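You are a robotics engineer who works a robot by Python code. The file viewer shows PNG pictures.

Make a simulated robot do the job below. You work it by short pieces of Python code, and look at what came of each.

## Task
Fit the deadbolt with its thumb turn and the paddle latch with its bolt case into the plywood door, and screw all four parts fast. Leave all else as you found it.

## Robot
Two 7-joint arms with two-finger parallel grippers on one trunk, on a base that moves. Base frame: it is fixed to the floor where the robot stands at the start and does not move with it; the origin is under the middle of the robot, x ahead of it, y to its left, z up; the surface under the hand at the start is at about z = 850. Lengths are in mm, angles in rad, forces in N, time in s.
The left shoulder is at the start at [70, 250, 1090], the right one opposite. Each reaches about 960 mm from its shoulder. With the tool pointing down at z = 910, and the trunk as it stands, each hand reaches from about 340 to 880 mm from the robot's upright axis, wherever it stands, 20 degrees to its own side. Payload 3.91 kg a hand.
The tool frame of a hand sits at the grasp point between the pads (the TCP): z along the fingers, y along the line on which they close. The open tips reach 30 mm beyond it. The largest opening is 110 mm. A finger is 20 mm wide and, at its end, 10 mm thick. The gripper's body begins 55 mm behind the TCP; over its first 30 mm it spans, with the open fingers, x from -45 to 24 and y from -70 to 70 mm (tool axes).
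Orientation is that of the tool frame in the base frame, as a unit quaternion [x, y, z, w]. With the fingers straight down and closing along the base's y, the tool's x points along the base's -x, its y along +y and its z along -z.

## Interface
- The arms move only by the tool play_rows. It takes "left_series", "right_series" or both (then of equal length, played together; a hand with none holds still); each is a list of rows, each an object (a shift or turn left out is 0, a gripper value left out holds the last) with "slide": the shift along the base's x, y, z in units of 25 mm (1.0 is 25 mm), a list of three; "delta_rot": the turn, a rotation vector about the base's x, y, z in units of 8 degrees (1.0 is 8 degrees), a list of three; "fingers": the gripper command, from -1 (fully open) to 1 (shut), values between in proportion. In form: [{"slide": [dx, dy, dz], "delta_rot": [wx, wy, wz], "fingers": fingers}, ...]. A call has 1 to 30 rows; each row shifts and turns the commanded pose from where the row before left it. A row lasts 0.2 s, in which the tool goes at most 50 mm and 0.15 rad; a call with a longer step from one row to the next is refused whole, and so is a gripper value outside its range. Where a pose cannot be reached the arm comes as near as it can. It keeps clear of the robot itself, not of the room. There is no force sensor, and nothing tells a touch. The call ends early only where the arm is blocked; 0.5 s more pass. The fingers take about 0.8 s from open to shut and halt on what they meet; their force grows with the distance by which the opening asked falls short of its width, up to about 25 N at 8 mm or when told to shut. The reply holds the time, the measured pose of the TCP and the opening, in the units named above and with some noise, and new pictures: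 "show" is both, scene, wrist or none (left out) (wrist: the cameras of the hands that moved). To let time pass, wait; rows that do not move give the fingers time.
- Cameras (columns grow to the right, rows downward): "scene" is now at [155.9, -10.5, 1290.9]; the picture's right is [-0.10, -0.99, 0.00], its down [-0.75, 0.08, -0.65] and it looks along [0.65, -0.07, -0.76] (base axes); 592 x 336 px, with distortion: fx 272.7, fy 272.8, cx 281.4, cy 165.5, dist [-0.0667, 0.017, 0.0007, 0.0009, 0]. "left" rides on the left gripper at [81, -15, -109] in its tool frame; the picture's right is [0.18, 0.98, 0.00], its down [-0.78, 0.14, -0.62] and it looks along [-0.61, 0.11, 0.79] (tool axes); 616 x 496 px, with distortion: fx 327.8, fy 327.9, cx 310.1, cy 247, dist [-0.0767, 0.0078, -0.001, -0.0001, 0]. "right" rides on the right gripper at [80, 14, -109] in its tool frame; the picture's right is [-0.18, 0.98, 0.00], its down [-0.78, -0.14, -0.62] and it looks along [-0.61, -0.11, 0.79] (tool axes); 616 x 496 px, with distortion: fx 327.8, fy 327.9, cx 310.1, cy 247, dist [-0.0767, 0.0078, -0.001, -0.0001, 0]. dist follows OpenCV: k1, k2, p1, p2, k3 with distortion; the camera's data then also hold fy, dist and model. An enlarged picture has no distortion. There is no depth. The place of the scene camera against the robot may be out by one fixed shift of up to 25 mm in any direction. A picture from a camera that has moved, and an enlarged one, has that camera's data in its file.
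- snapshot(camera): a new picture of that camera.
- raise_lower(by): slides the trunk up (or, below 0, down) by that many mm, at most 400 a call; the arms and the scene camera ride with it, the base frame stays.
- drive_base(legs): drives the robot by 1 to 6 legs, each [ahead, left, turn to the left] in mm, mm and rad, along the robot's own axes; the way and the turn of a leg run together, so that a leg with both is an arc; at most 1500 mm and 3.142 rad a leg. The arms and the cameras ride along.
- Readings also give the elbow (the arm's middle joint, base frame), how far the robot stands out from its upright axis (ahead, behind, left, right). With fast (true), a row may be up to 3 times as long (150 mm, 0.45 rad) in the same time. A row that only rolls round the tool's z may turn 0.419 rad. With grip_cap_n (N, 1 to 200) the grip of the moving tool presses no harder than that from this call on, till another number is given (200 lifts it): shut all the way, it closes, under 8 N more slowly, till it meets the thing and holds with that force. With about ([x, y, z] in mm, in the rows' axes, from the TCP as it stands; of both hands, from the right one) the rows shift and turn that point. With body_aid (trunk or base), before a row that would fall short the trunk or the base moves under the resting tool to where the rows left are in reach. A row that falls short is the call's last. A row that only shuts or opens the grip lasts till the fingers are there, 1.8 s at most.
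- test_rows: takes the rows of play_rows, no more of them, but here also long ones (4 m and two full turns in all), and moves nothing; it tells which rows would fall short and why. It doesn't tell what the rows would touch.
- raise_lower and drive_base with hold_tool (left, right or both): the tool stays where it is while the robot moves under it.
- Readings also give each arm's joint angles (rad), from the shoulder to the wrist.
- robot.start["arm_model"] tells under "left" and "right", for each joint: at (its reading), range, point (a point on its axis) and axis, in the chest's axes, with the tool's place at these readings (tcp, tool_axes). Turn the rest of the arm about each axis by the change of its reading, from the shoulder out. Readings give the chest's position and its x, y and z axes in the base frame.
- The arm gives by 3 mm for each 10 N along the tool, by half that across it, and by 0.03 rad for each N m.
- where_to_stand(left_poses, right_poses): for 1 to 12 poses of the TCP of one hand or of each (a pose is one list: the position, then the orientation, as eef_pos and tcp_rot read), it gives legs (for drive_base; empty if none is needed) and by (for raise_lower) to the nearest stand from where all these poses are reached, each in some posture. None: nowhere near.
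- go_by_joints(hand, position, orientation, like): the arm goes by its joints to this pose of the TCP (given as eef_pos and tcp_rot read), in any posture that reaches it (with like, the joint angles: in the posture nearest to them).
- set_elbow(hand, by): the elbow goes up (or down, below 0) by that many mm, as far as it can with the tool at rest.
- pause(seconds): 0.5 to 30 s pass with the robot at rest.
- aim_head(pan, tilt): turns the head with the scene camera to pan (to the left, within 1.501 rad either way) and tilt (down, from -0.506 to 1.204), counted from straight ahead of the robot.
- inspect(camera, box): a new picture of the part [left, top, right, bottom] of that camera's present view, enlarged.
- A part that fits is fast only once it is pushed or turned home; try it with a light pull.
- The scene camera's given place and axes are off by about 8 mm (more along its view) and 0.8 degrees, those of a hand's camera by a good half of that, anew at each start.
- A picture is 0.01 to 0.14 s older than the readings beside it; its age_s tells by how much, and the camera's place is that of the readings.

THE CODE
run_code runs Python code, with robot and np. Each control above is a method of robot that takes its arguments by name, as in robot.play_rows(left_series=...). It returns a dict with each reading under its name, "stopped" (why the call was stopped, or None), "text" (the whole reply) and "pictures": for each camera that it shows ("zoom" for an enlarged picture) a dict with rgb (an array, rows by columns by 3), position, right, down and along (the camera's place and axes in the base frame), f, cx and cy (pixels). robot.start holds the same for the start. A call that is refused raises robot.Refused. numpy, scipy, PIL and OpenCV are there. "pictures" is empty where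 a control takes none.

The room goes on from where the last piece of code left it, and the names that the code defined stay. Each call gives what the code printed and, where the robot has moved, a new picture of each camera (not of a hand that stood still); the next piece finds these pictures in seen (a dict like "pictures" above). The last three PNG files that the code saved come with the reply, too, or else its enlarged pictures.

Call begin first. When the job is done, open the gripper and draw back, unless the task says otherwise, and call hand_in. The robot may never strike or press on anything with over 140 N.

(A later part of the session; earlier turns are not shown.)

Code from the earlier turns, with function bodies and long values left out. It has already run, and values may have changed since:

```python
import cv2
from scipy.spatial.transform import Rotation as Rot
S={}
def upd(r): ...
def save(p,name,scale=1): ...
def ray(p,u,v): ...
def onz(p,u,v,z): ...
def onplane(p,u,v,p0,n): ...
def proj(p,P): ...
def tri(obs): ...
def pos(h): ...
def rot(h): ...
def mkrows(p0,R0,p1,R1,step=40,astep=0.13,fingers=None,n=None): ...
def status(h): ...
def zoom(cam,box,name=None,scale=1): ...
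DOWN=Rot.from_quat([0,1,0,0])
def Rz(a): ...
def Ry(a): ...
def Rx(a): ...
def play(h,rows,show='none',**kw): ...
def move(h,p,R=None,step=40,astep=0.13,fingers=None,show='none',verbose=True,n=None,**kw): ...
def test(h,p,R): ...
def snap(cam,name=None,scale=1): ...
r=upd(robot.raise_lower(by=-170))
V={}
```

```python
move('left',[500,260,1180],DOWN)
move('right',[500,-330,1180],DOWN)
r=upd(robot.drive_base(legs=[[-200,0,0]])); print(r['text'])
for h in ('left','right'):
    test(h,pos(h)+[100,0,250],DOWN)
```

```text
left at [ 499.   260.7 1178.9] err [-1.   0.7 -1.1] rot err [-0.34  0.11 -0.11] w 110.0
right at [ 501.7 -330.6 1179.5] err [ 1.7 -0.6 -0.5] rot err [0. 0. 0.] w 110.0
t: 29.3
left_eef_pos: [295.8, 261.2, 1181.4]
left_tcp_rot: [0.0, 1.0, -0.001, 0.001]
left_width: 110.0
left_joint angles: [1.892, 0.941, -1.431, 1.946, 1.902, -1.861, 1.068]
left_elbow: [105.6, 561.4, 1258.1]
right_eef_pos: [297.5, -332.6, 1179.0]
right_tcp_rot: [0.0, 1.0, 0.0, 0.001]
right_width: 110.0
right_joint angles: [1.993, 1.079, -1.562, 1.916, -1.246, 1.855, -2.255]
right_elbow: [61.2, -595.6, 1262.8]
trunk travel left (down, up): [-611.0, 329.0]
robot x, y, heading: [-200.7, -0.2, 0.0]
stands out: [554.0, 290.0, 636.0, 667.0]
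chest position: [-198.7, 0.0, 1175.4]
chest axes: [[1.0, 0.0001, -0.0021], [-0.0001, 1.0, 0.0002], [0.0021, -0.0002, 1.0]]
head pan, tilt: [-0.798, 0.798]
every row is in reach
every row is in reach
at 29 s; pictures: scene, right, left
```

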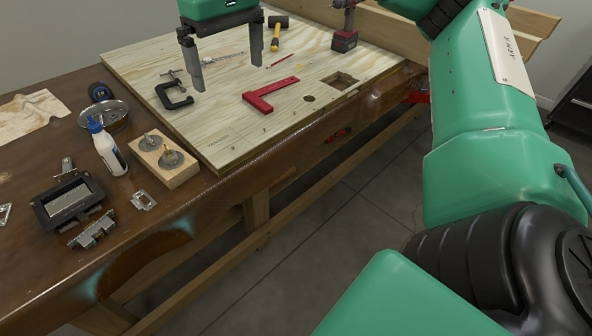

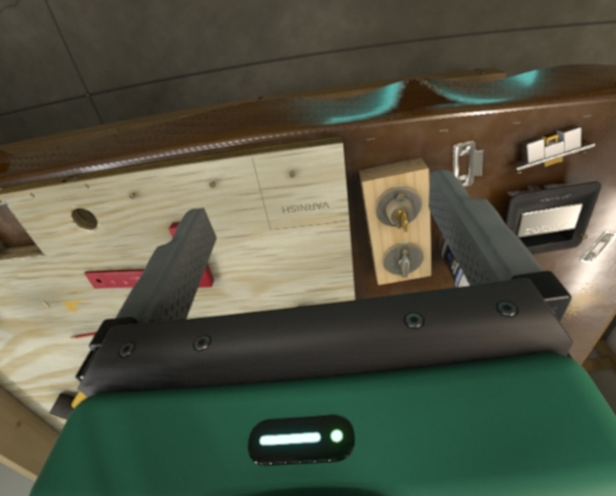

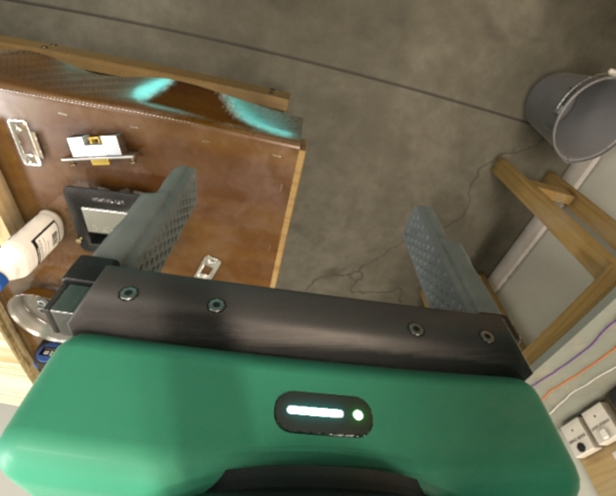

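```python
move('left',[260,300,1060],DOWN)
move('right',[260,-380,1060],DOWN)
r=upd(robot.raise_lower(by=-380,hold_tool='both')); print(r['text'])
r=upd(robot.aim_head(pan=-0.1,tilt=0.25))
```

```text
left at [ 261.7  300.2 1057.7] err [ 1.7  0.2 -2.3] rot err [-0.11  0.   -0.11] w 110.0
right at [ 260.6 -381.3 1058.4] err [ 0.6 -1.3 -1.6] rot err [0.11 0.   0.  ] w 110.0
t: 37.9
left_eef_pos: [261.6, 300.6, 1059.5]
left_tcp_rot: [0.0, 1.0, -0.001, 0.0]
left_width: 110.0
left_joint angles: [2.737, 0.73, -2.056, 1.464, 2.365, -2.011, 0.705]
left_elbow: [-0.2, 503.8, 1082.1]
right_eef_pos: [260.9, -381.1, 1059.1]
right_tcp_rot: [0.0, 1.0, 0.0, 0.0]
right_width: 110.0
right_joint angles: [2.88, 0.771, -2.309, 1.414, -0.794, 2.012, -2.663]
right_elbow: [-41.4, -517.5, 1080.7]
trunk travel left (down, up): [-231.0, 709.0]
robot x, y, heading: [-200.4, -0.2, 0.0]
stands out: [521.0, 290.0, 588.0, 603.0]
chest position: [-198.7, -0.8, 796.7]
chest axes: [[1.0, 0.0001, -0.0027], [-0.0001, 1.0, 0.0002], [0.0027, -0.0002, 1.0]]
head pan, tilt: [-0.798, 0.798]
at 39 s; pictures: scene, right, left
```

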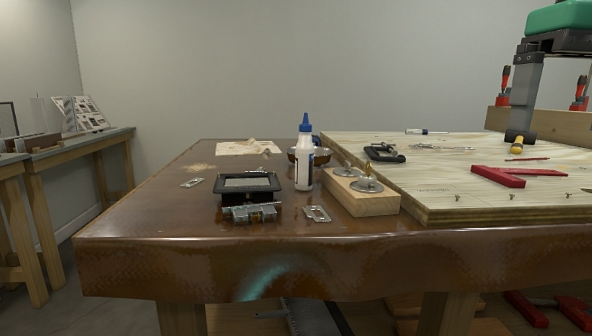

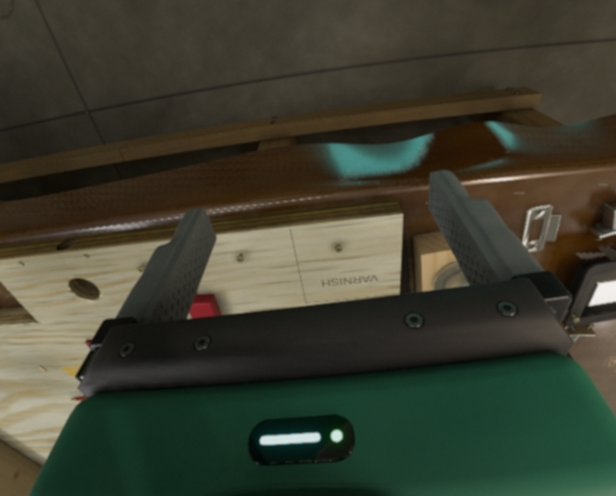

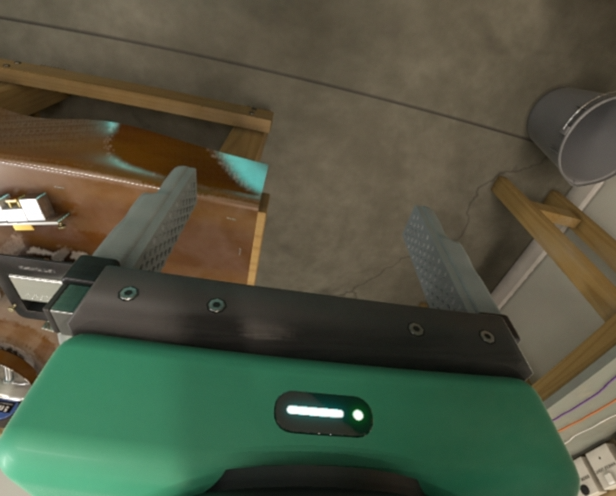

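```python
V['s_pad']=zoom('scene',[200,168,300,226],'a.png',2)
V['s_tt']=zoom('scene',[315,155,415,215],'b.png',2)
r=upd(robot.aim_head(pan=-0.9,tilt=0.2))
save(r['pictures']['scene'],'c.png',2)
```

```text
at 41 s; pictures: scene, a.png, b.png, c.png
```

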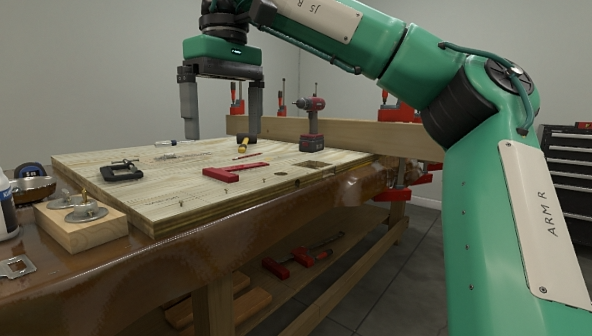

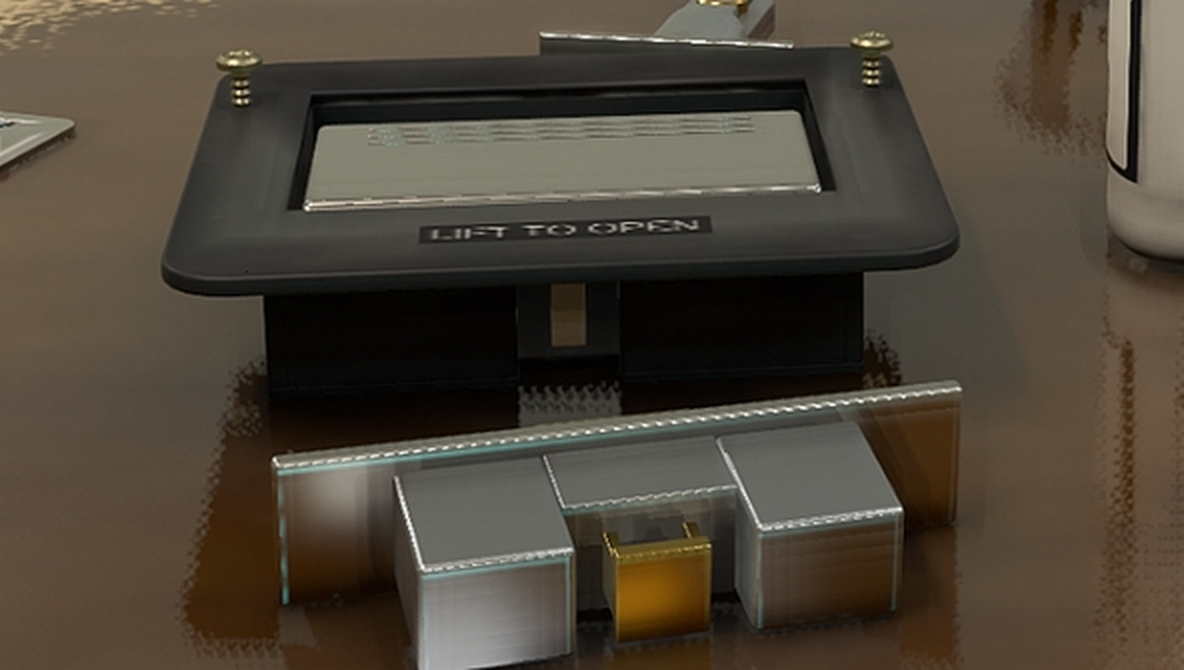

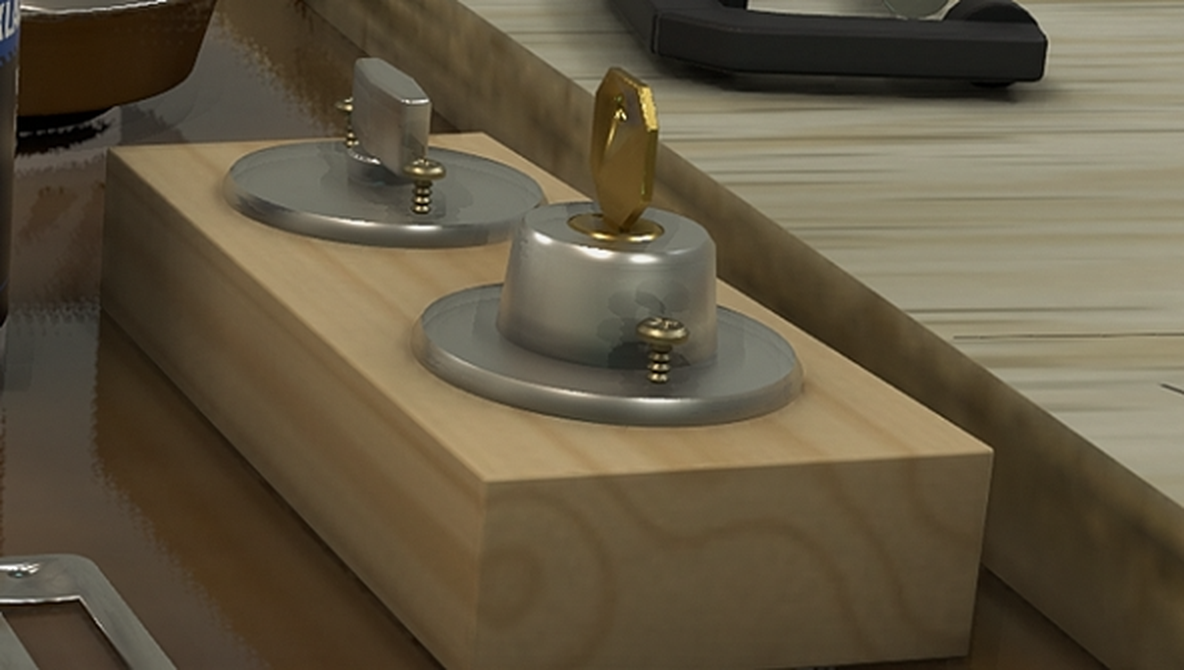

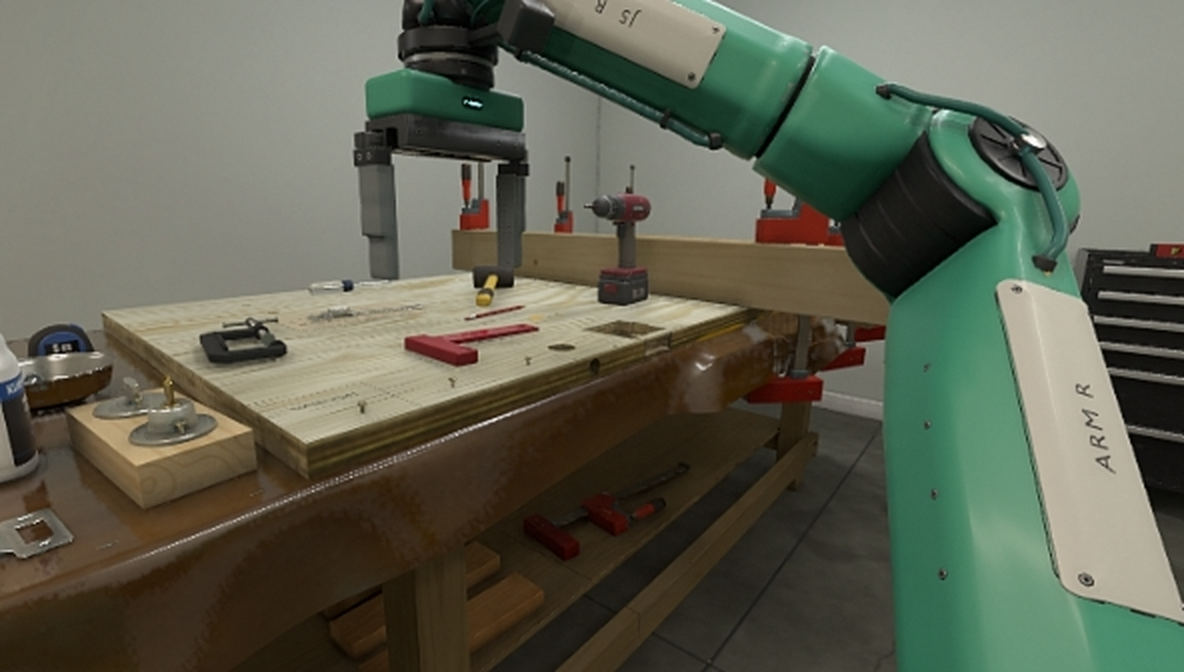

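```python
r=upd(robot.drive_base(legs=[[0,-450,0]])); print(r['text'])
r=upd(robot.aim_head(pan=-0.65,tilt=0.25))
save(r['pictures']['scene'],'c.png',2)
```

```text
t: 43.9
left_eef_pos: [261.1, -149.1, 1057.9]
left_tcp_rot: [-0.002, 1.0, -0.001, 0.0]
left_width: 110.0
left_joint angles: [2.735, 0.73, -2.054, 1.464, 2.363, -2.011, 0.705]
left_elbow: [-0.5, 56.6, 1077.4]
right_eef_pos: [261.6, -830.9, 1059.4]
right_tcp_rot: [-0.003, 1.0, 0.0, -0.001]
right_width: 110.0
right_joint angles: [2.88, 0.773, -2.309, 1.417, -0.794, 2.012, -2.663]
right_elbow: [-38.1, -966.1, 1081.2]
trunk travel left (down, up): [-232.0, 708.0]
robot x, y, heading: [-199.8, -449.0, 0.0]
stands out: [521.0, 290.0, 588.0, 604.0]
chest position: [-198.3, -451.1, 796.1]
chest axes: [[1.0, 0.0036, -0.0027], [-0.0036, 1.0, 0.0006], [0.0027, -0.0005, 1.0]]
head pan, tilt: [-0.902, 0.201]
at 45 s; pictures: scene, right, left, c.png
```

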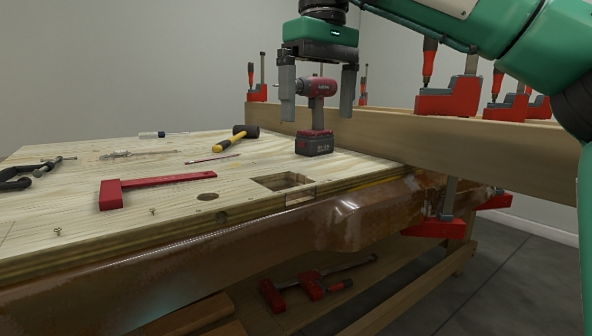

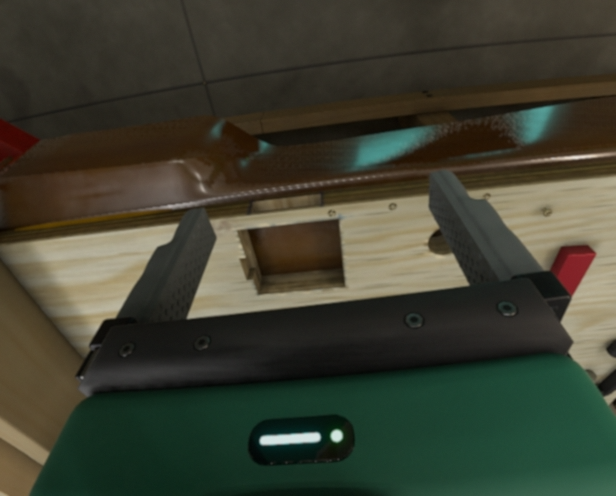

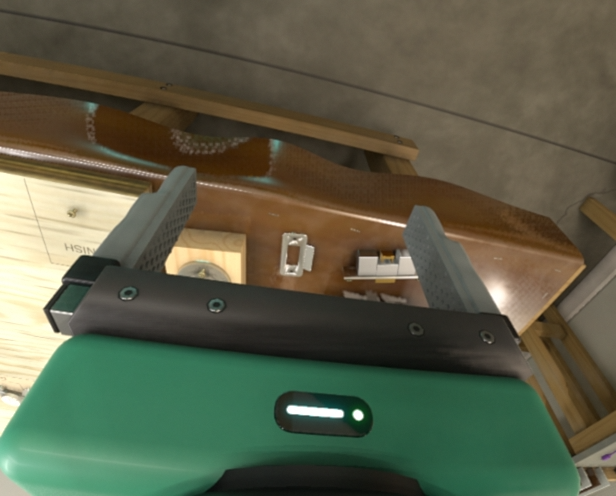

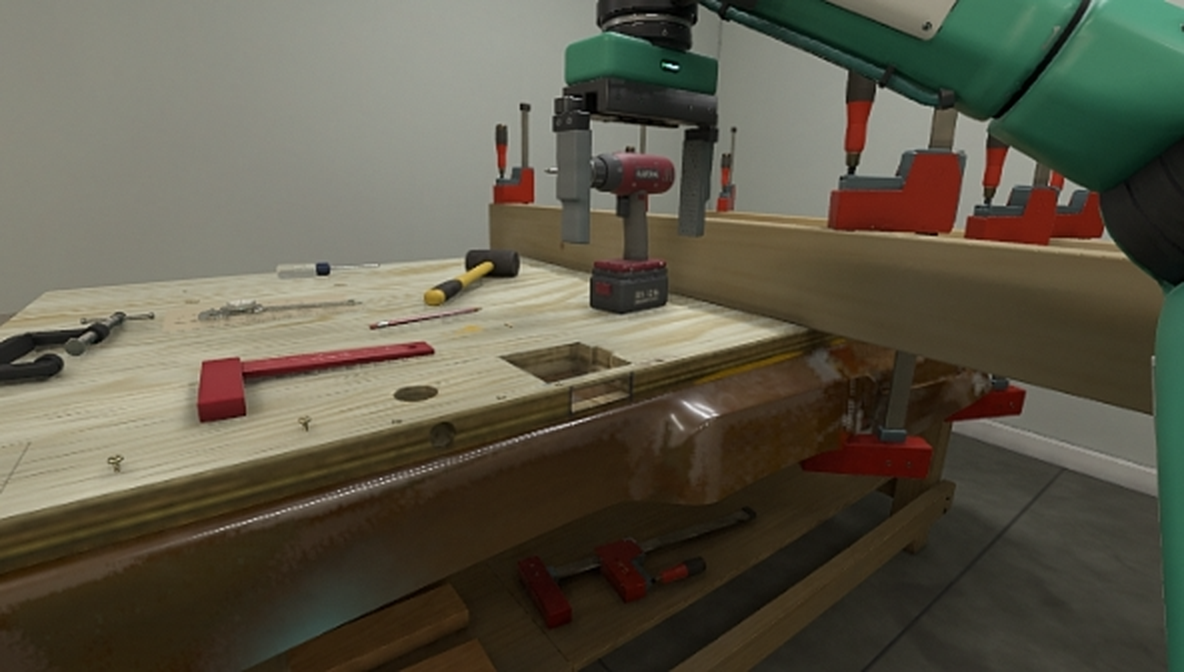

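```python
V['s_mort']=zoom('scene',[240,160,340,217],'a.png',2)
V['s_bore']=zoom('scene',[170,182,270,239],'b.png',2)
V['r_cut']=zoom('right',[220,180,370,300],'c.png',2)
```

```text
at 45 s; pictures: a.png, b.png, c.png
```

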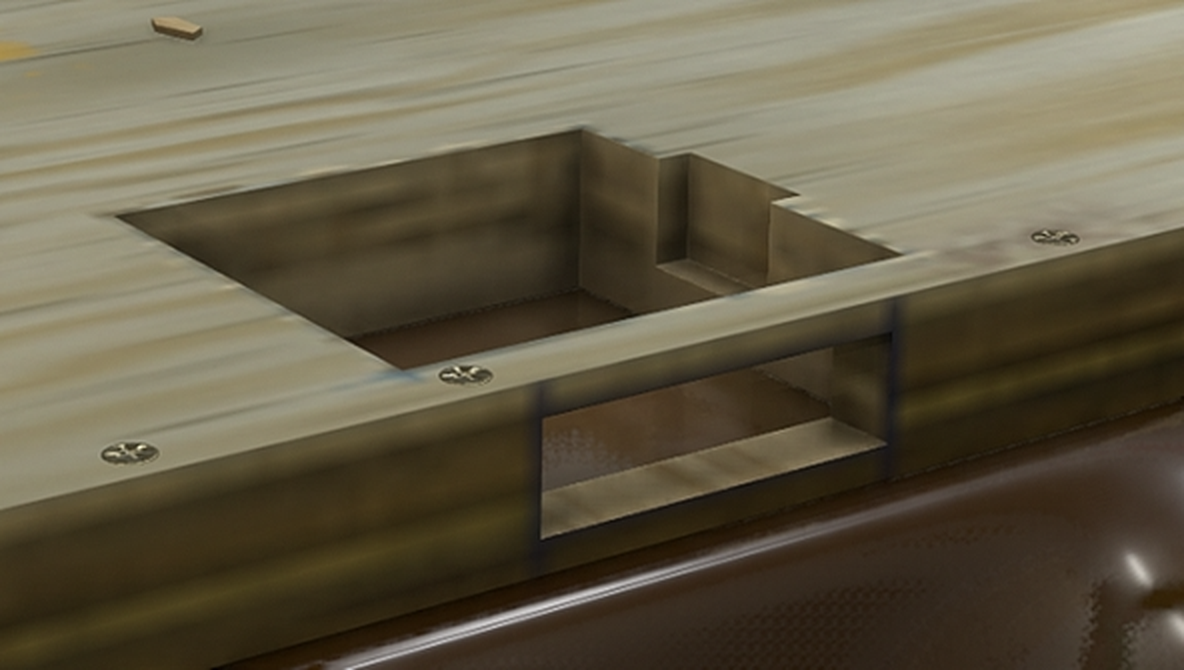

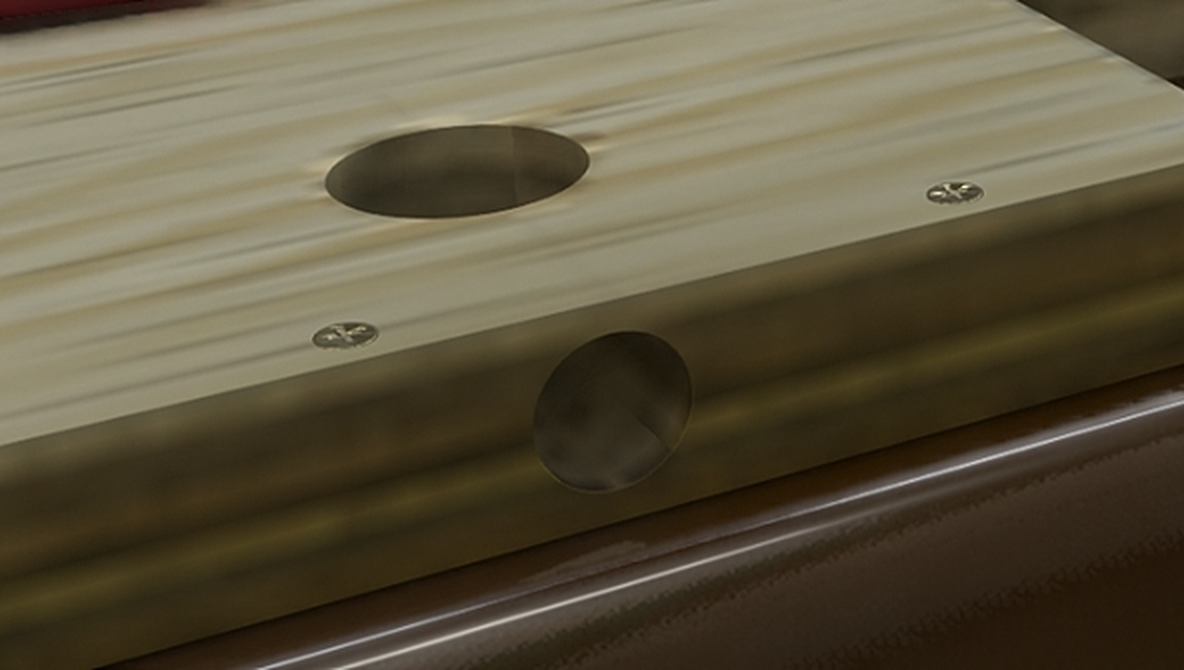

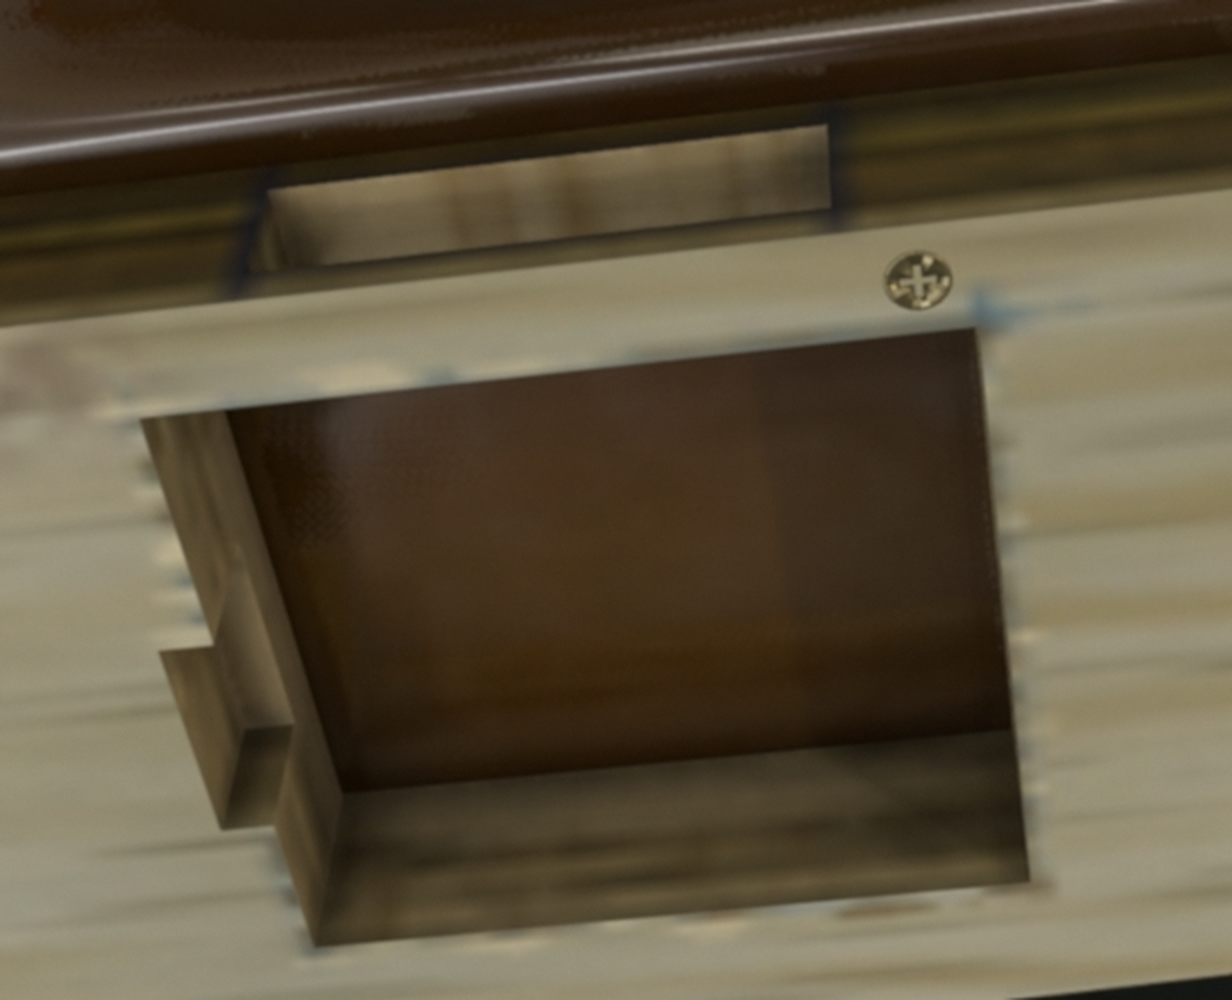

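```python
r=upd(robot.raise_lower(by=380,hold_tool='both'))
move('right',[330,-760,1130],DOWN); move('left',[300,-200,1130],DOWN)
r=upd(robot.drive_base(legs=[[120,0,0]])); print(r['text'])
for i in range(5):
    r=upd(robot.pause(seconds=0.5)); p=snap('right')
    print(pos('right'),S['right_tcp_rot'],S['robot x, y, heading'],S['chest position'],p['position'],np.array(p['along']).round(4).tolist())
p=zoom('right',[0,0,616,496]); print({k:v for k,v in p.items() if k!='rgb'},p['rgb'].shape)
p=zoom('right',[100,0,300,161]); print({k:v for k,v in p.items() if k!='rgb'},p['rgb'].shape)
```

```text
right at [ 330.  -760.7 1130.1] err [ 0.  -0.7  0.1] rot err [ 0.   -0.34 -0.23] w 110.0
left at [ 299.8 -199.7 1131.5] err [-0.2  0.3  1.5] rot err [-0.11  0.    0.23] w 110.0
t: 55.4
left_eef_pos: [420.1, -199.0, 1131.3]
left_tcp_rot: [-0.002, 1.0, -0.001, 0.0]
left_width: 110.0
left_joint angles: [2.3, 0.881, -2.073, 1.998, 2.011, -1.473, 0.981]
left_elbow: [195.6, 97.3, 1350.9]
right_eef_pos: [449.6, -759.9, 1130.8]
right_tcp_rot: [0.002, 1.0, 0.0, 0.003]
right_width: 110.0
right_joint angles: [2.339, 0.949, -2.164, 1.906, -1.161, 1.496, -2.323]
right_elbow: [178.8, -1012.6, 1339.8]
trunk travel left (down, up): [-612.0, 328.0]
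robot x, y, heading: [-78.2, -451.2, 0.005]
stands out: [582.0, 290.0, 629.0, 651.0]
chest position: [-75.6, -450.2, 1178.0]
chest axes: [[1.0, 0.0037, -0.0031], [-0.0037, 1.0, 0.0002], [0.0031, -0.0002, 1.0]]
head pan, tilt: [-0.648, 0.248]
[ 450.  -759.9 1130.5] [0.002, 1.0, 0.0, 0.003] [-78.3, -451.2, 0.005] [-75.4, -450.2, 1178.0] [ 369.1 -745.2 1239.1] [0.6088, -0.1132, -0.7853]
[ 449.9 -759.9 1130.6] [0.002, 1.0, 0.0, 0.003] [-78.4, -451.2, 0.005] [-75.5, -450.2, 1178.0] [ 369.  -745.2 1239.2] [0.609, -0.1131, -0.7851]
[ 449.9 -759.9 1130.6] [0.002, 1.0, 0.0, 0.003] [-78.4, -451.2, 0.005] [-75.5, -450.2, 1178.0] [ 369.  -745.2 1239.2] [0.609, -0.1131, -0.7851]
[ 449.9 -759.9 1130.6] [0.002, 1.0, 0.0, 0.003] [-78.3, -451.2, 0.005] [-75.5, -450.2, 1178.0] [ 369.  -745.2 1239.2] [0.609, -0.1131, -0.7852]
[ 449.9 -759.9 1130.6] [0.002, 1.0, 0.0, 0.003] [-78.3, -451.2, 0.005] [-75.5, -450.2, 1178.0] [ 369.  -745.2 1239.2] [0.609, -0.1131, -0.7851]
{'position': array([ 369. , -745.2, 1239.2]), 'right': array([0.18, 0.98, 0.  ]), 'down': array([ 0.77, -0.14,  0.62]), 'along': array([ 0.61, -0.11, -0.79]), 'f': 289.0, 'cx': 310.1, 'cy': 247.8, 'age_s': 0.111} (500, 616, 3)
{'position': array([ 369. , -745.2, 1239.2]), 'right': array([0.18, 0.98, 0.  ]), 'down': array([ 0.77, -0.14,  0.62]), 'along': array([ 0.61, -0.11, -0.79]), 'f': 909.4, 'cx': 637.2, 'cy': 739.9, 'age_s': 0.111} (500, 616, 3)
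at 58 s; pictures: scene, right, left, 067_zoom.png, 068_zoom.png
```

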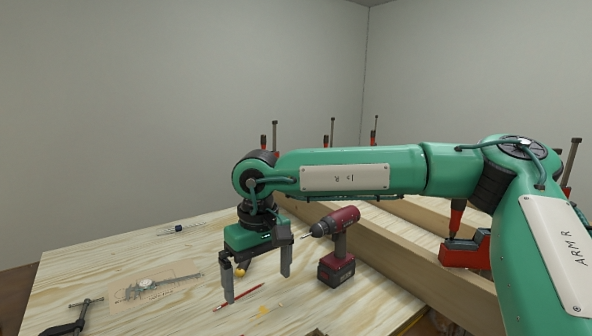

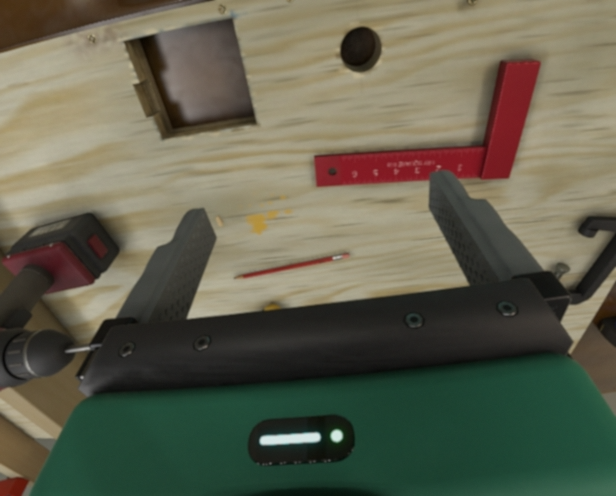

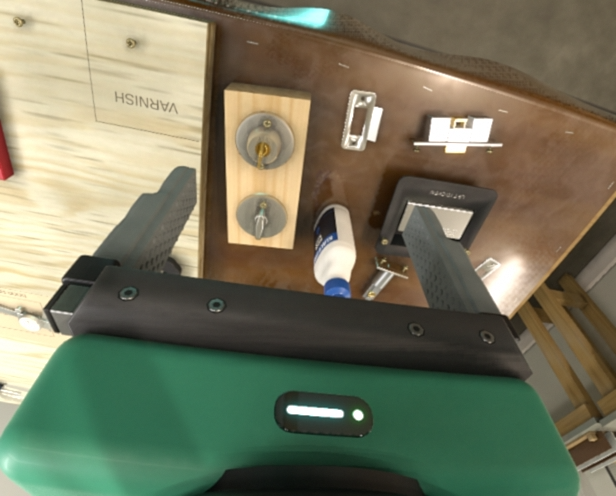

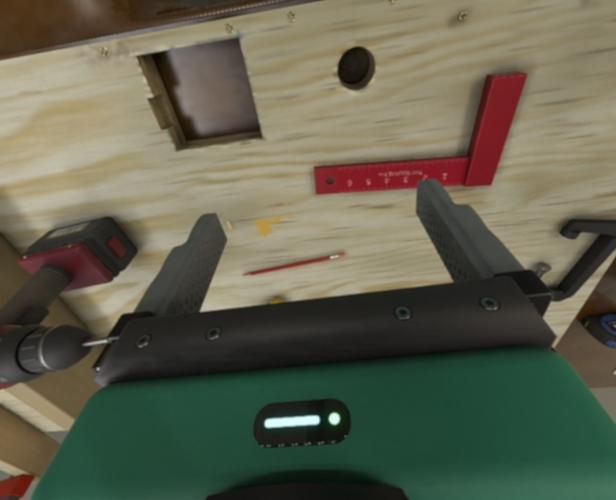

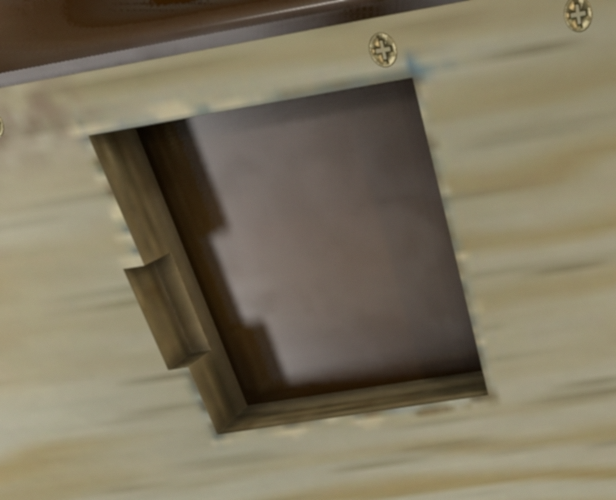

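```python
def campose(p):
    M=np.column_stack([p['right'],p['down'],p['along']]); return np.array(p['position'],float),Rot.from_matrix(M)
def lookpose(h,T,dist,R,uv=(310,120)):
    # TCP position such that T is at pixel uv at distance dist, with tool rotation R
    c=np.array([80,14,-109.]) if h=='right' else np.array([81,-15,-109.])
    s=-1 if h=='right' else 1
    rr=np.array([0.18*s,0.98,0]);dd=np.array([-0.78,0.14*s,-0.62]);aa=np.array([-0.61,0.11*s,0.79])
    d=aa+rr*(uv[0]-310)/328+dd*(uv[1]-247)/328; d/=np.linalg.norm(d)
    return np.array(T,float)-R.apply(c+d*dist)
def ok(h,p,R):
    t=robot.test_rows(**{h+'_series':mkrows(pos(h),rot(h),p,R,n=8)})['text']
    return t.startswith('every row'),t
CAL={'right':[],'left':[]}
def collect(h,T,lst):
    for yaw,pit,rol,dist in lst:
        R=Rz(yaw)*Ry(pit)*Rx(rol)*DOWN
        P=lookpose(h,T,dist,R)
        o,t=ok(h,P,R)
        if not o or P[2]<975: print('skip',yaw,pit,rol,dist,P,t[:100]); continue
        move(h,P,R,verbose=False); upd(robot.pause(seconds=0.5))
        p=snap(h); CAL[h].append(dict(p=p,pos=pos(h),q=np.array(S[h+'_tcp_rot']),j=np.array(S[h+'_joint angles']),chest=np.array(S['chest position'])))
        print(yaw,pit,rol,dist,pos(h),S[h+'_elbow'])
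collect('right',[440,-760,885],[(0,0,0,300),(0,0,0,230),(30,0,0,260),(60,0,0,260),(90,0,0,260),(60,-20,0,280),(30,0,20,280),(0,-25,0,280),(0,15,0,280),(0,0,-20,280),(0,0,20,280),(-30,0,0,260),(-30,-20,0,280),(-60,0,0,260),(0,-40,0,300),(0,0,0,380)])
ims=[cv2.resize(c['p']['rgb'],None,fx=0.5,fy=0.5) for c in CAL['right']]
while len(ims)%4: ims.append(ims[0]*0)
save(np.vstack([np.hstack(ims[i:i+4]) for i in range(0,len(ims),4)]),'a.png')
```

```text
0 0 0 300 [ 433.8 -758.4 1063.2] [184.3, -1030.3, 1304.5]
0 0 0 230 [ 454.9 -762.2  995.2] [207.5, -1022.8, 1279.0]
30 0 0 260 [ 444.4 -758.1 1025.4] [195.4, -1029.1, 1279.5]
skip 60 0 0 260 [ 443.26 -755.4  1024.77] right hand would fall short: row 5, 6, 7, 8 (row 5: joint 7 at its end (1 is at the shoulder); short
skip 90 0 0 260 [ 440.53 -754.38 1024.77] right hand would fall short: row 3, 4, 5, 6, 7, 8 (row 3: joint 7 at its end (1 is at the shoulder);
skip 60 -20 0 280 [ 412.33 -806.9  1034.29] right hand would fall short: row 4, 5, 6, 7, 8 (row 4: joint 7 at its end (1 is at the shoulder); sh
30 0 20 280 [ 467.  -806.1 1033.9] [185.1, -1048.7, 1145.5]
0 -25 0 280 [ 372.6 -759.2 1029.6] [113.4, -1083.1, 1153.7]
0 15 0 280 [ 479.8 -758.4 1038.5] [252.6, -1003.5, 1167.5]
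0 0 -20 280 [ 439.9 -706.1 1034.5] [274.5, -976.5, 1239.4]
0 0 20 280 [ 440.3 -815.  1032.9] [122.9, -1078.9, 1188.1]
-30 0 0 260 [ 446.  -762.8 1026.5] [198.6, -1043.7, 1207.2]
-30 -20 0 280 [ 393.2 -730.8 1034.3] [195.5, -1042.3, 1219.5]
-60 0 0 260 [ 441.8 -765.6 1024.2] [193.5, -1044.9, 1208.6]
skip 0 -40 0 300 [ 321.1  -758.45 1017.64] right hand would fall short: row 6, 7, 8 (row 6: joint 4 at its end (1 is at the shoulder); short by
0 0 0 380 [ 411.4 -755.3 1140.1] [189.8, -1040.7, 1242.7]
at 81 s; pictures: scene, right, a.png
```

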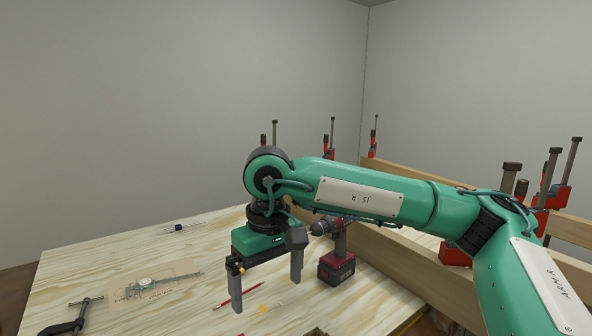

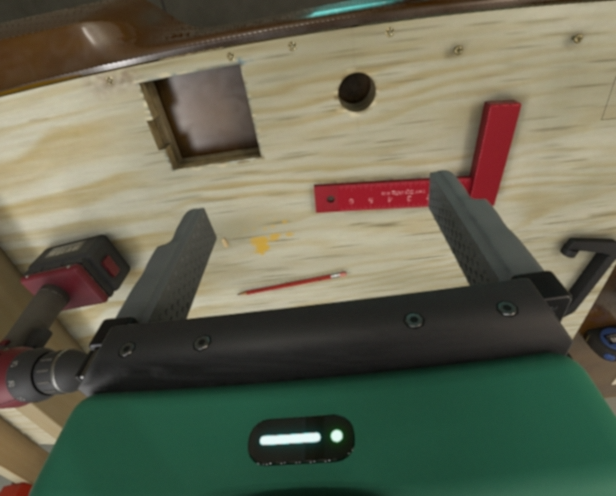

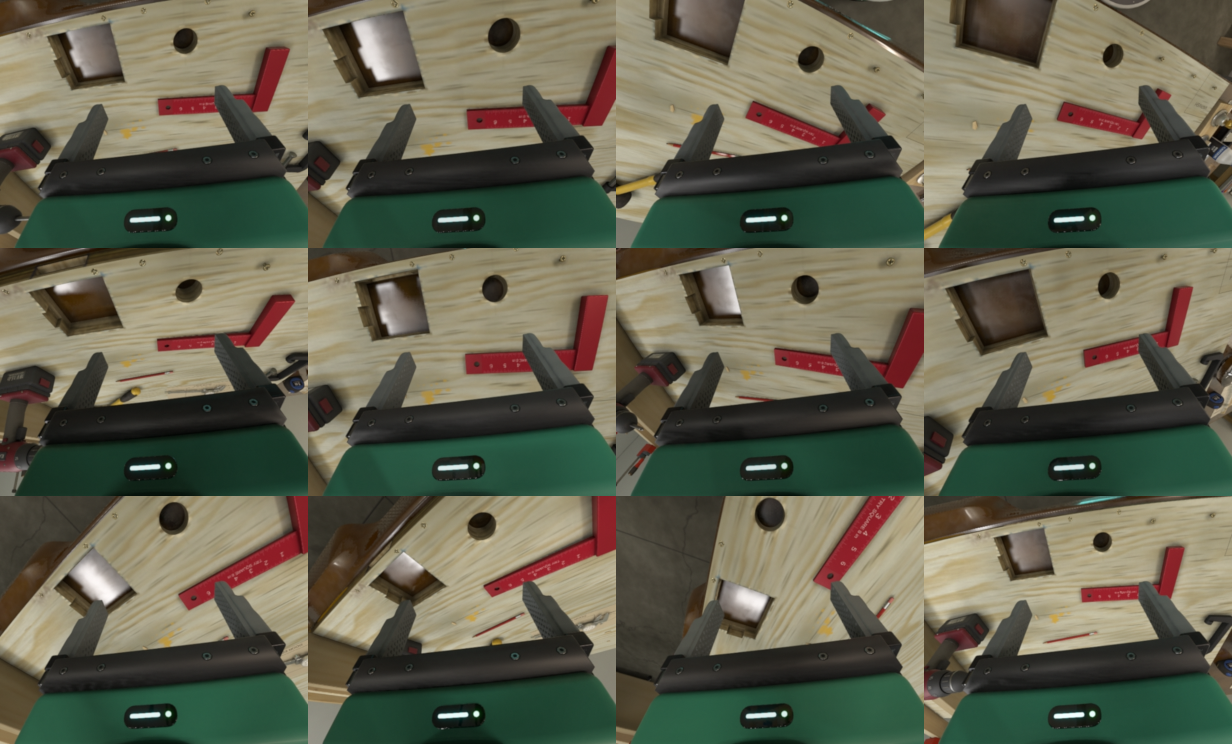

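```python
collect('right',[440,-760,885],[(-50,0,0,300),(-90,0,0,280),(-130,0,0,280),(-170,0,0,290),(-90,0,0,330),(-30,0,0,330)])
move('right',[330,-900,1180],DOWN)
status('right');print(S['right_elbow'])
collect('left',[440,-640,885],[(0,0,0,330),(0,0,0,250),(30,0,0,270),(60,0,0,270),(90,0,0,270),(60,-20,0,290),(30,0,-20,290),(0,-25,0,290),(0,15,0,290),(0,0,-20,290),(0,0,15,290),(-30,0,0,270),(-30,-20,0,290),(-60,0,0,270),(-90,0,0,280),(0,0,0,380)])
ims=[cv2.resize(c['p']['rgb'],None,fx=0.5,fy=0.5) for c in CAL['left']]
while len(ims)%4: ims.append(ims[0]*0)
save(np.vstack([np.hstack(ims[i:i+4]) for i in range(0,len(ims),4)]),'a.png')
```

```text
-50 0 0 300 [ 436.6 -753.2 1061.2] [200.5, -1038.5, 1225.4]
-90 0 0 280 [ 441.  -761.  1045.2] [194.5, -1045.1, 1220.9]
-130 0 0 280 [ 441.2 -759.4 1043.9] [198.3, -1041.1, 1222.2]
-170 0 0 290 [ 442.1 -761.1 1052.4] [196.2, -1040.6, 1226.5]
-90 0 0 330 [ 444.1 -744.4 1092.1] [209.6, -1031.8, 1236.2]
-30 0 0 330 [ 428.4 -752.1 1092.5] [197.5, -1038.2, 1223.1]
right at [ 329.2 -898.8 1180.9] err [-0.8  1.2  0.9] rot err [ 0.23  0.   -0.34] w 110.0
right pos [ 329.2 -898.8 1180.9] x [-1.    0.01  0.  ] z [ 0.  0. -1.] w 110.0 q [1.937, 1.442, -1.398, 2.049, -1.258, 2.012, -2.447]
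[57.3, -1094.1, 1207.2]
0 0 0 330 [ 427.4 -642.6 1091.1] [336.2, -286.7, 1358.2]
0 0 0 250 [ 451.1 -637.3 1015.5] [351.1, -293.2, 1318.8]
30 0 0 270 [ 440.4 -638.3 1033.7] [336.8, -303.1, 1347.4]
60 0 0 270 [ 441.4 -636.6 1035.2] [332.3, -302.3, 1356.0]
90 0 0 270 [ 437.8 -634.5 1033.5] [321.2, -311.7, 1371.2]
skip 60 -20 0 290 [ 410.29 -691.51 1042.64] left hand would fall short: row 8 (row 8: the arm would meet the robot's body; short by 7.0 mm and 0
30 0 -20 290 [ 409.9 -591.4 1043.9] [332.2, -200.7, 1387.9]
0 -25 0 290 [ 368.3 -641.  1036.1] [289.6, -326.1, 1410.6]
0 15 0 290 [ 481.1 -639.6 1049.2] [365.1, -307.5, 1275.4]
0 0 -20 290 [ 438.4 -583.4 1042.9] [365.5, -163.7, 1316.2]
0 0 15 290 [ 436.1 -681.4 1048. ] [338.4, -371.7, 1276.4]
-30 0 0 270 [ 445.2 -640.9 1033.9] [375.5, -272.5, 1258.7]
-30 -20 0 290 [ 388.2 -610.8 1043.5] [368.5, -216.3, 1307.4]
-60 0 0 270 [ 441.7 -643.3 1033.3] [374.7, -273.7, 1263.3]
-90 0 0 280 [ 441.7 -639.5 1044.3] [377.3, -272.4, 1255.9]
0 0 0 380 [ 412.1 -646.7 1138.7] [345.8, -281.3, 1341.9]
at 134 s; pictures: scene, right, left, a.png
```

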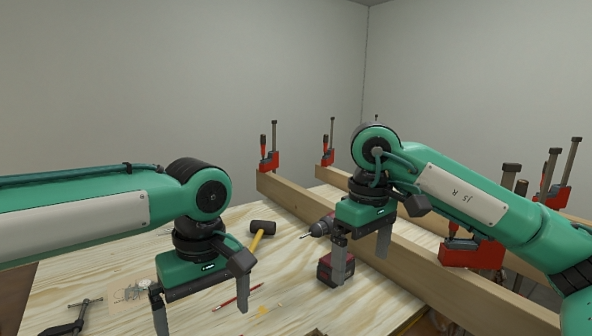

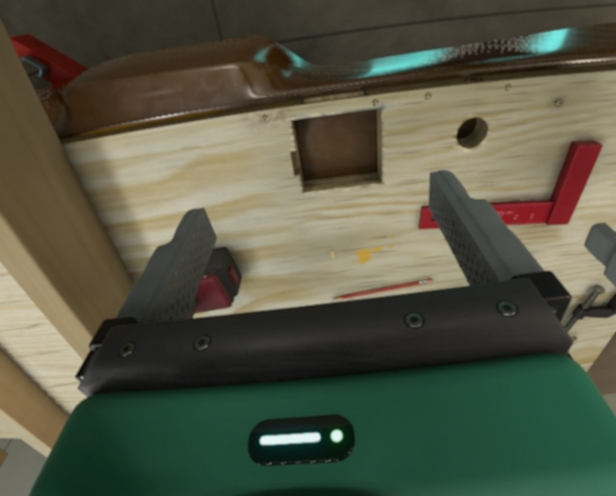

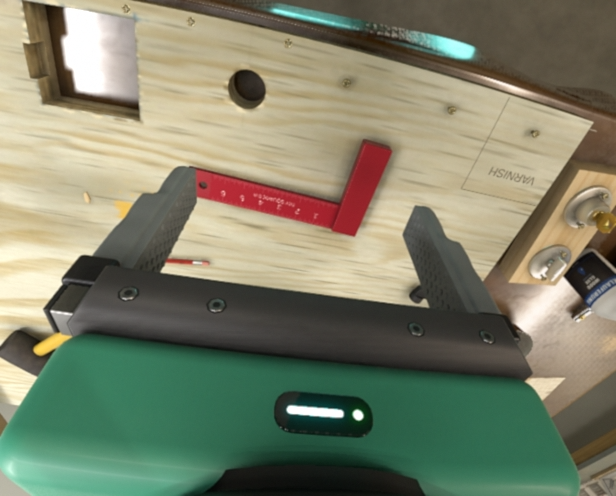

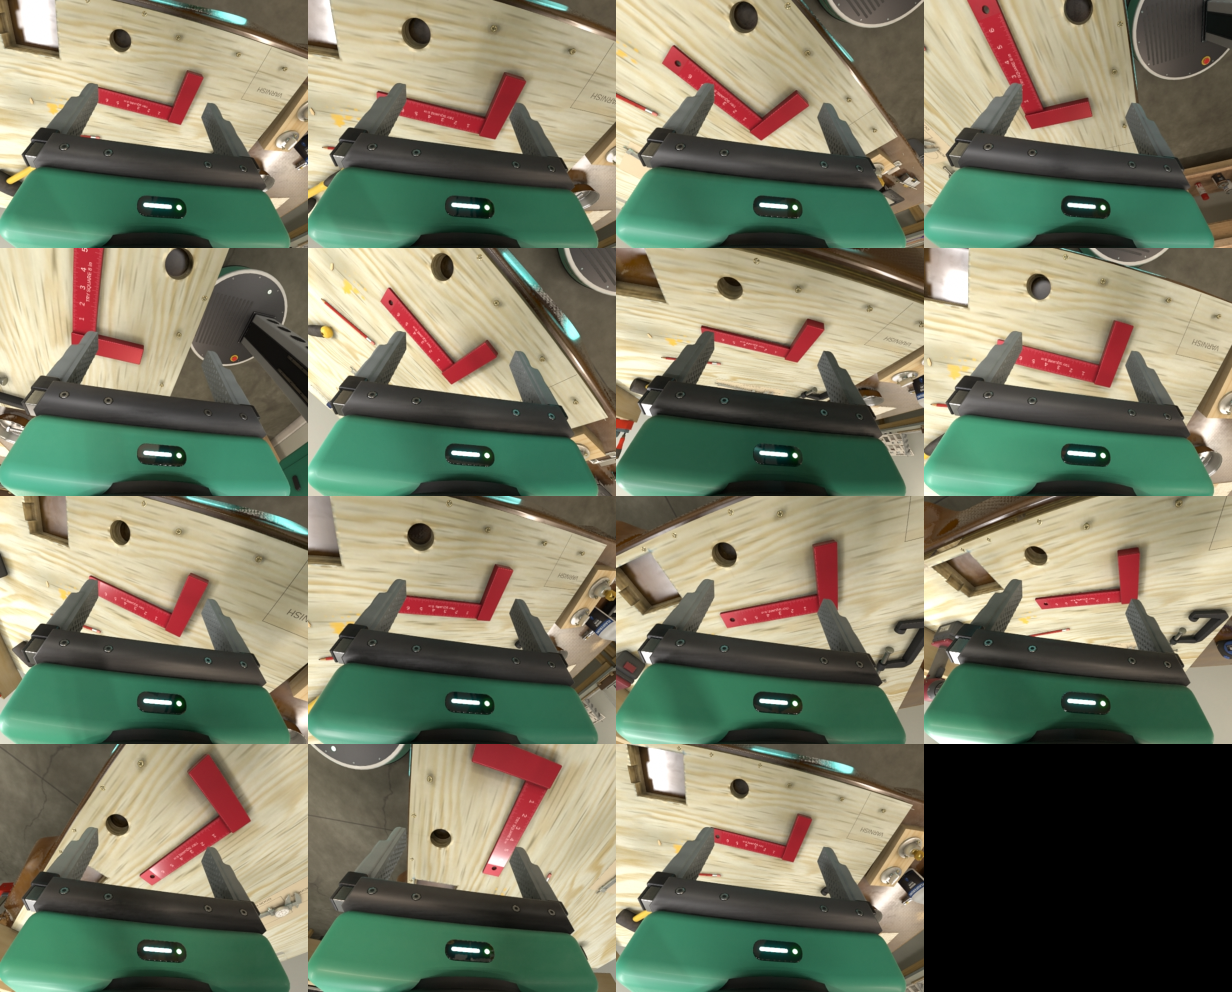

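```python
import pickle
from scipy.optimize import least_squares
pickle.dump(CAL,open('cal.pkl','wb'))
MOUNT={}
for h in CAL:
    ts=[];Rs=[]
    for c in CAL[h]:
        o,Rc=campose(c['p']); Rt=Rot.from_quat(c['q'])
        ts.append(Rt.inv().apply(o-c['pos'])); Rs.append((Rt.inv()*Rc).as_quat())
    MOUNT[h]=(np.mean(ts,0),Rot.from_quat(Rs).mean()); print(h,MOUNT[h][0],np.std(ts,0),MOUNT[h][1].as_matrix().T.round(4).tolist())
def projN(p,P,o=None,M=None):
    if o is None: o=np.array(p['position']); M=np.column_stack([p['right'],p['down'],p['along']])
    q=(np.asarray(P,float)-o)@M; x=q[...,0]/q[...,2]; y=q[...,1]/q[...,2]
    d=p.get('dist',None)
    if d is not None:
        r2=x*x+y*y; k=1+d[0]*r2+d[1]*r2*r2
        x,y=x*k+2*d[2]*x*y+d[3]*(r2+2*x*x), y*k+d[2]*(r2+2*y*y)+2*d[3]*x*y
    return np.stack([p['cx']+p['f']*x,p['cy']+p.get('fy',p['f'])*y],-1)
def ortho(p,x0,x1,y0,y1,z,res=0.5,img=None):
    # rows: x decreasing downward ; cols: y decreasing to the right (view as from the robot)
    xs=np.arange(x1,x0,-res); ys=np.arange(y1,y0,-res)
    X,Y=np.meshgrid(xs,ys,indexing='ij'); uv=projN(p,np.stack([X,Y,np.full_like(X,z)],-1)).astype(np.float32)
    return cv2.remap(p['rgb'] if img is None else img,uv[...,0],uv[...,1],cv2.INTER_CUBIC if img is None else cv2.INTER_NEAREST)
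GM={}
m=np.full((496,616),255,np.uint8); m[:3]=0;m[:,:3]=0;m[:,-3:]=0
a=m.copy(); cv2.fillPoly(a,[np.array([(0,496),(60,400),(85,315),(115,305),(180,203),(210,200),(222,240),(198,308),(455,278),(424,210),(424,165),(452,165),(500,200),(545,262),(575,280),(580,350),(616,390),(616,496)])],0); GM['right']=a
a=m.copy(); cv2.fillPoly(a,[np.array([(0,496),(0,430),(50,340),(40,300),(70,250),(130,195),(170,160),(202,162),(202,205),(172,268),(420,292),(398,240),(408,200),(435,200),(470,240),(500,305),(530,320),(545,380),(595,460),(595,496)])],0); GM['left']=a
B=(345,700,-1050,-330); res=0.5
def prep(h,p):
    o=ortho(p,*B,885,res); mk=ortho(p,*B,885,res,img=GM[h])>0
    g=o.astype(np.float32); wood=(g[...,1]>0.8*g[...,0])&(g[...,1]>70)&(g[...,2]<g[...,1]*1.0)
    wood=cv2.morphologyEx(wood.astype(np.uint8),cv2.MORPH_CLOSE,np.ones((9,9),np.uint8))>0
    g=np.log(g.mean(2)+10); g=cv2.GaussianBlur(g,(0,0),1.5)-cv2.GaussianBlur(g,(0,0),10)
    mk=mk&wood
    # exclude cut-out
    def rc(x,y): return int((B[1]-x)/res),int((B[3]-y)/res)
    r0,c0=rc(475,-800); r1,c1=rc(345,-945); mk[r0:r1,c0:c1]=0
    return o,g,cv2.erode(mk.astype(np.uint8),np.ones((9,9),np.uint8))>0
ALL=[(h,c) for h in ('right','left') for c in CAL[h]]
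O=[prep(h,c['p']) for h,c in ALL]
save(np.vstack([np.hstack([O[i][0]*O[i][2][...,None] for i in pr]) for pr in ((0,11),(18,32))]),'a.png',0.5)
print(len(ALL))
```

```text
right [  80.3    14.28 -108.46] [0.93 1.08 0.81] [[-0.1784, 0.984, 0.0003], [-0.7755, -0.1404, -0.6156], [-0.6057, -0.11, 0.7881]]
left [  80.48  -14.42 -109.33] [0.77 0.76 0.74] [[0.1782, 0.984, -0.0002], [-0.7754, 0.1403, -0.6157], [-0.6058, 0.1099, 0.788]]
33
at 134 s; pictures: a.png
```

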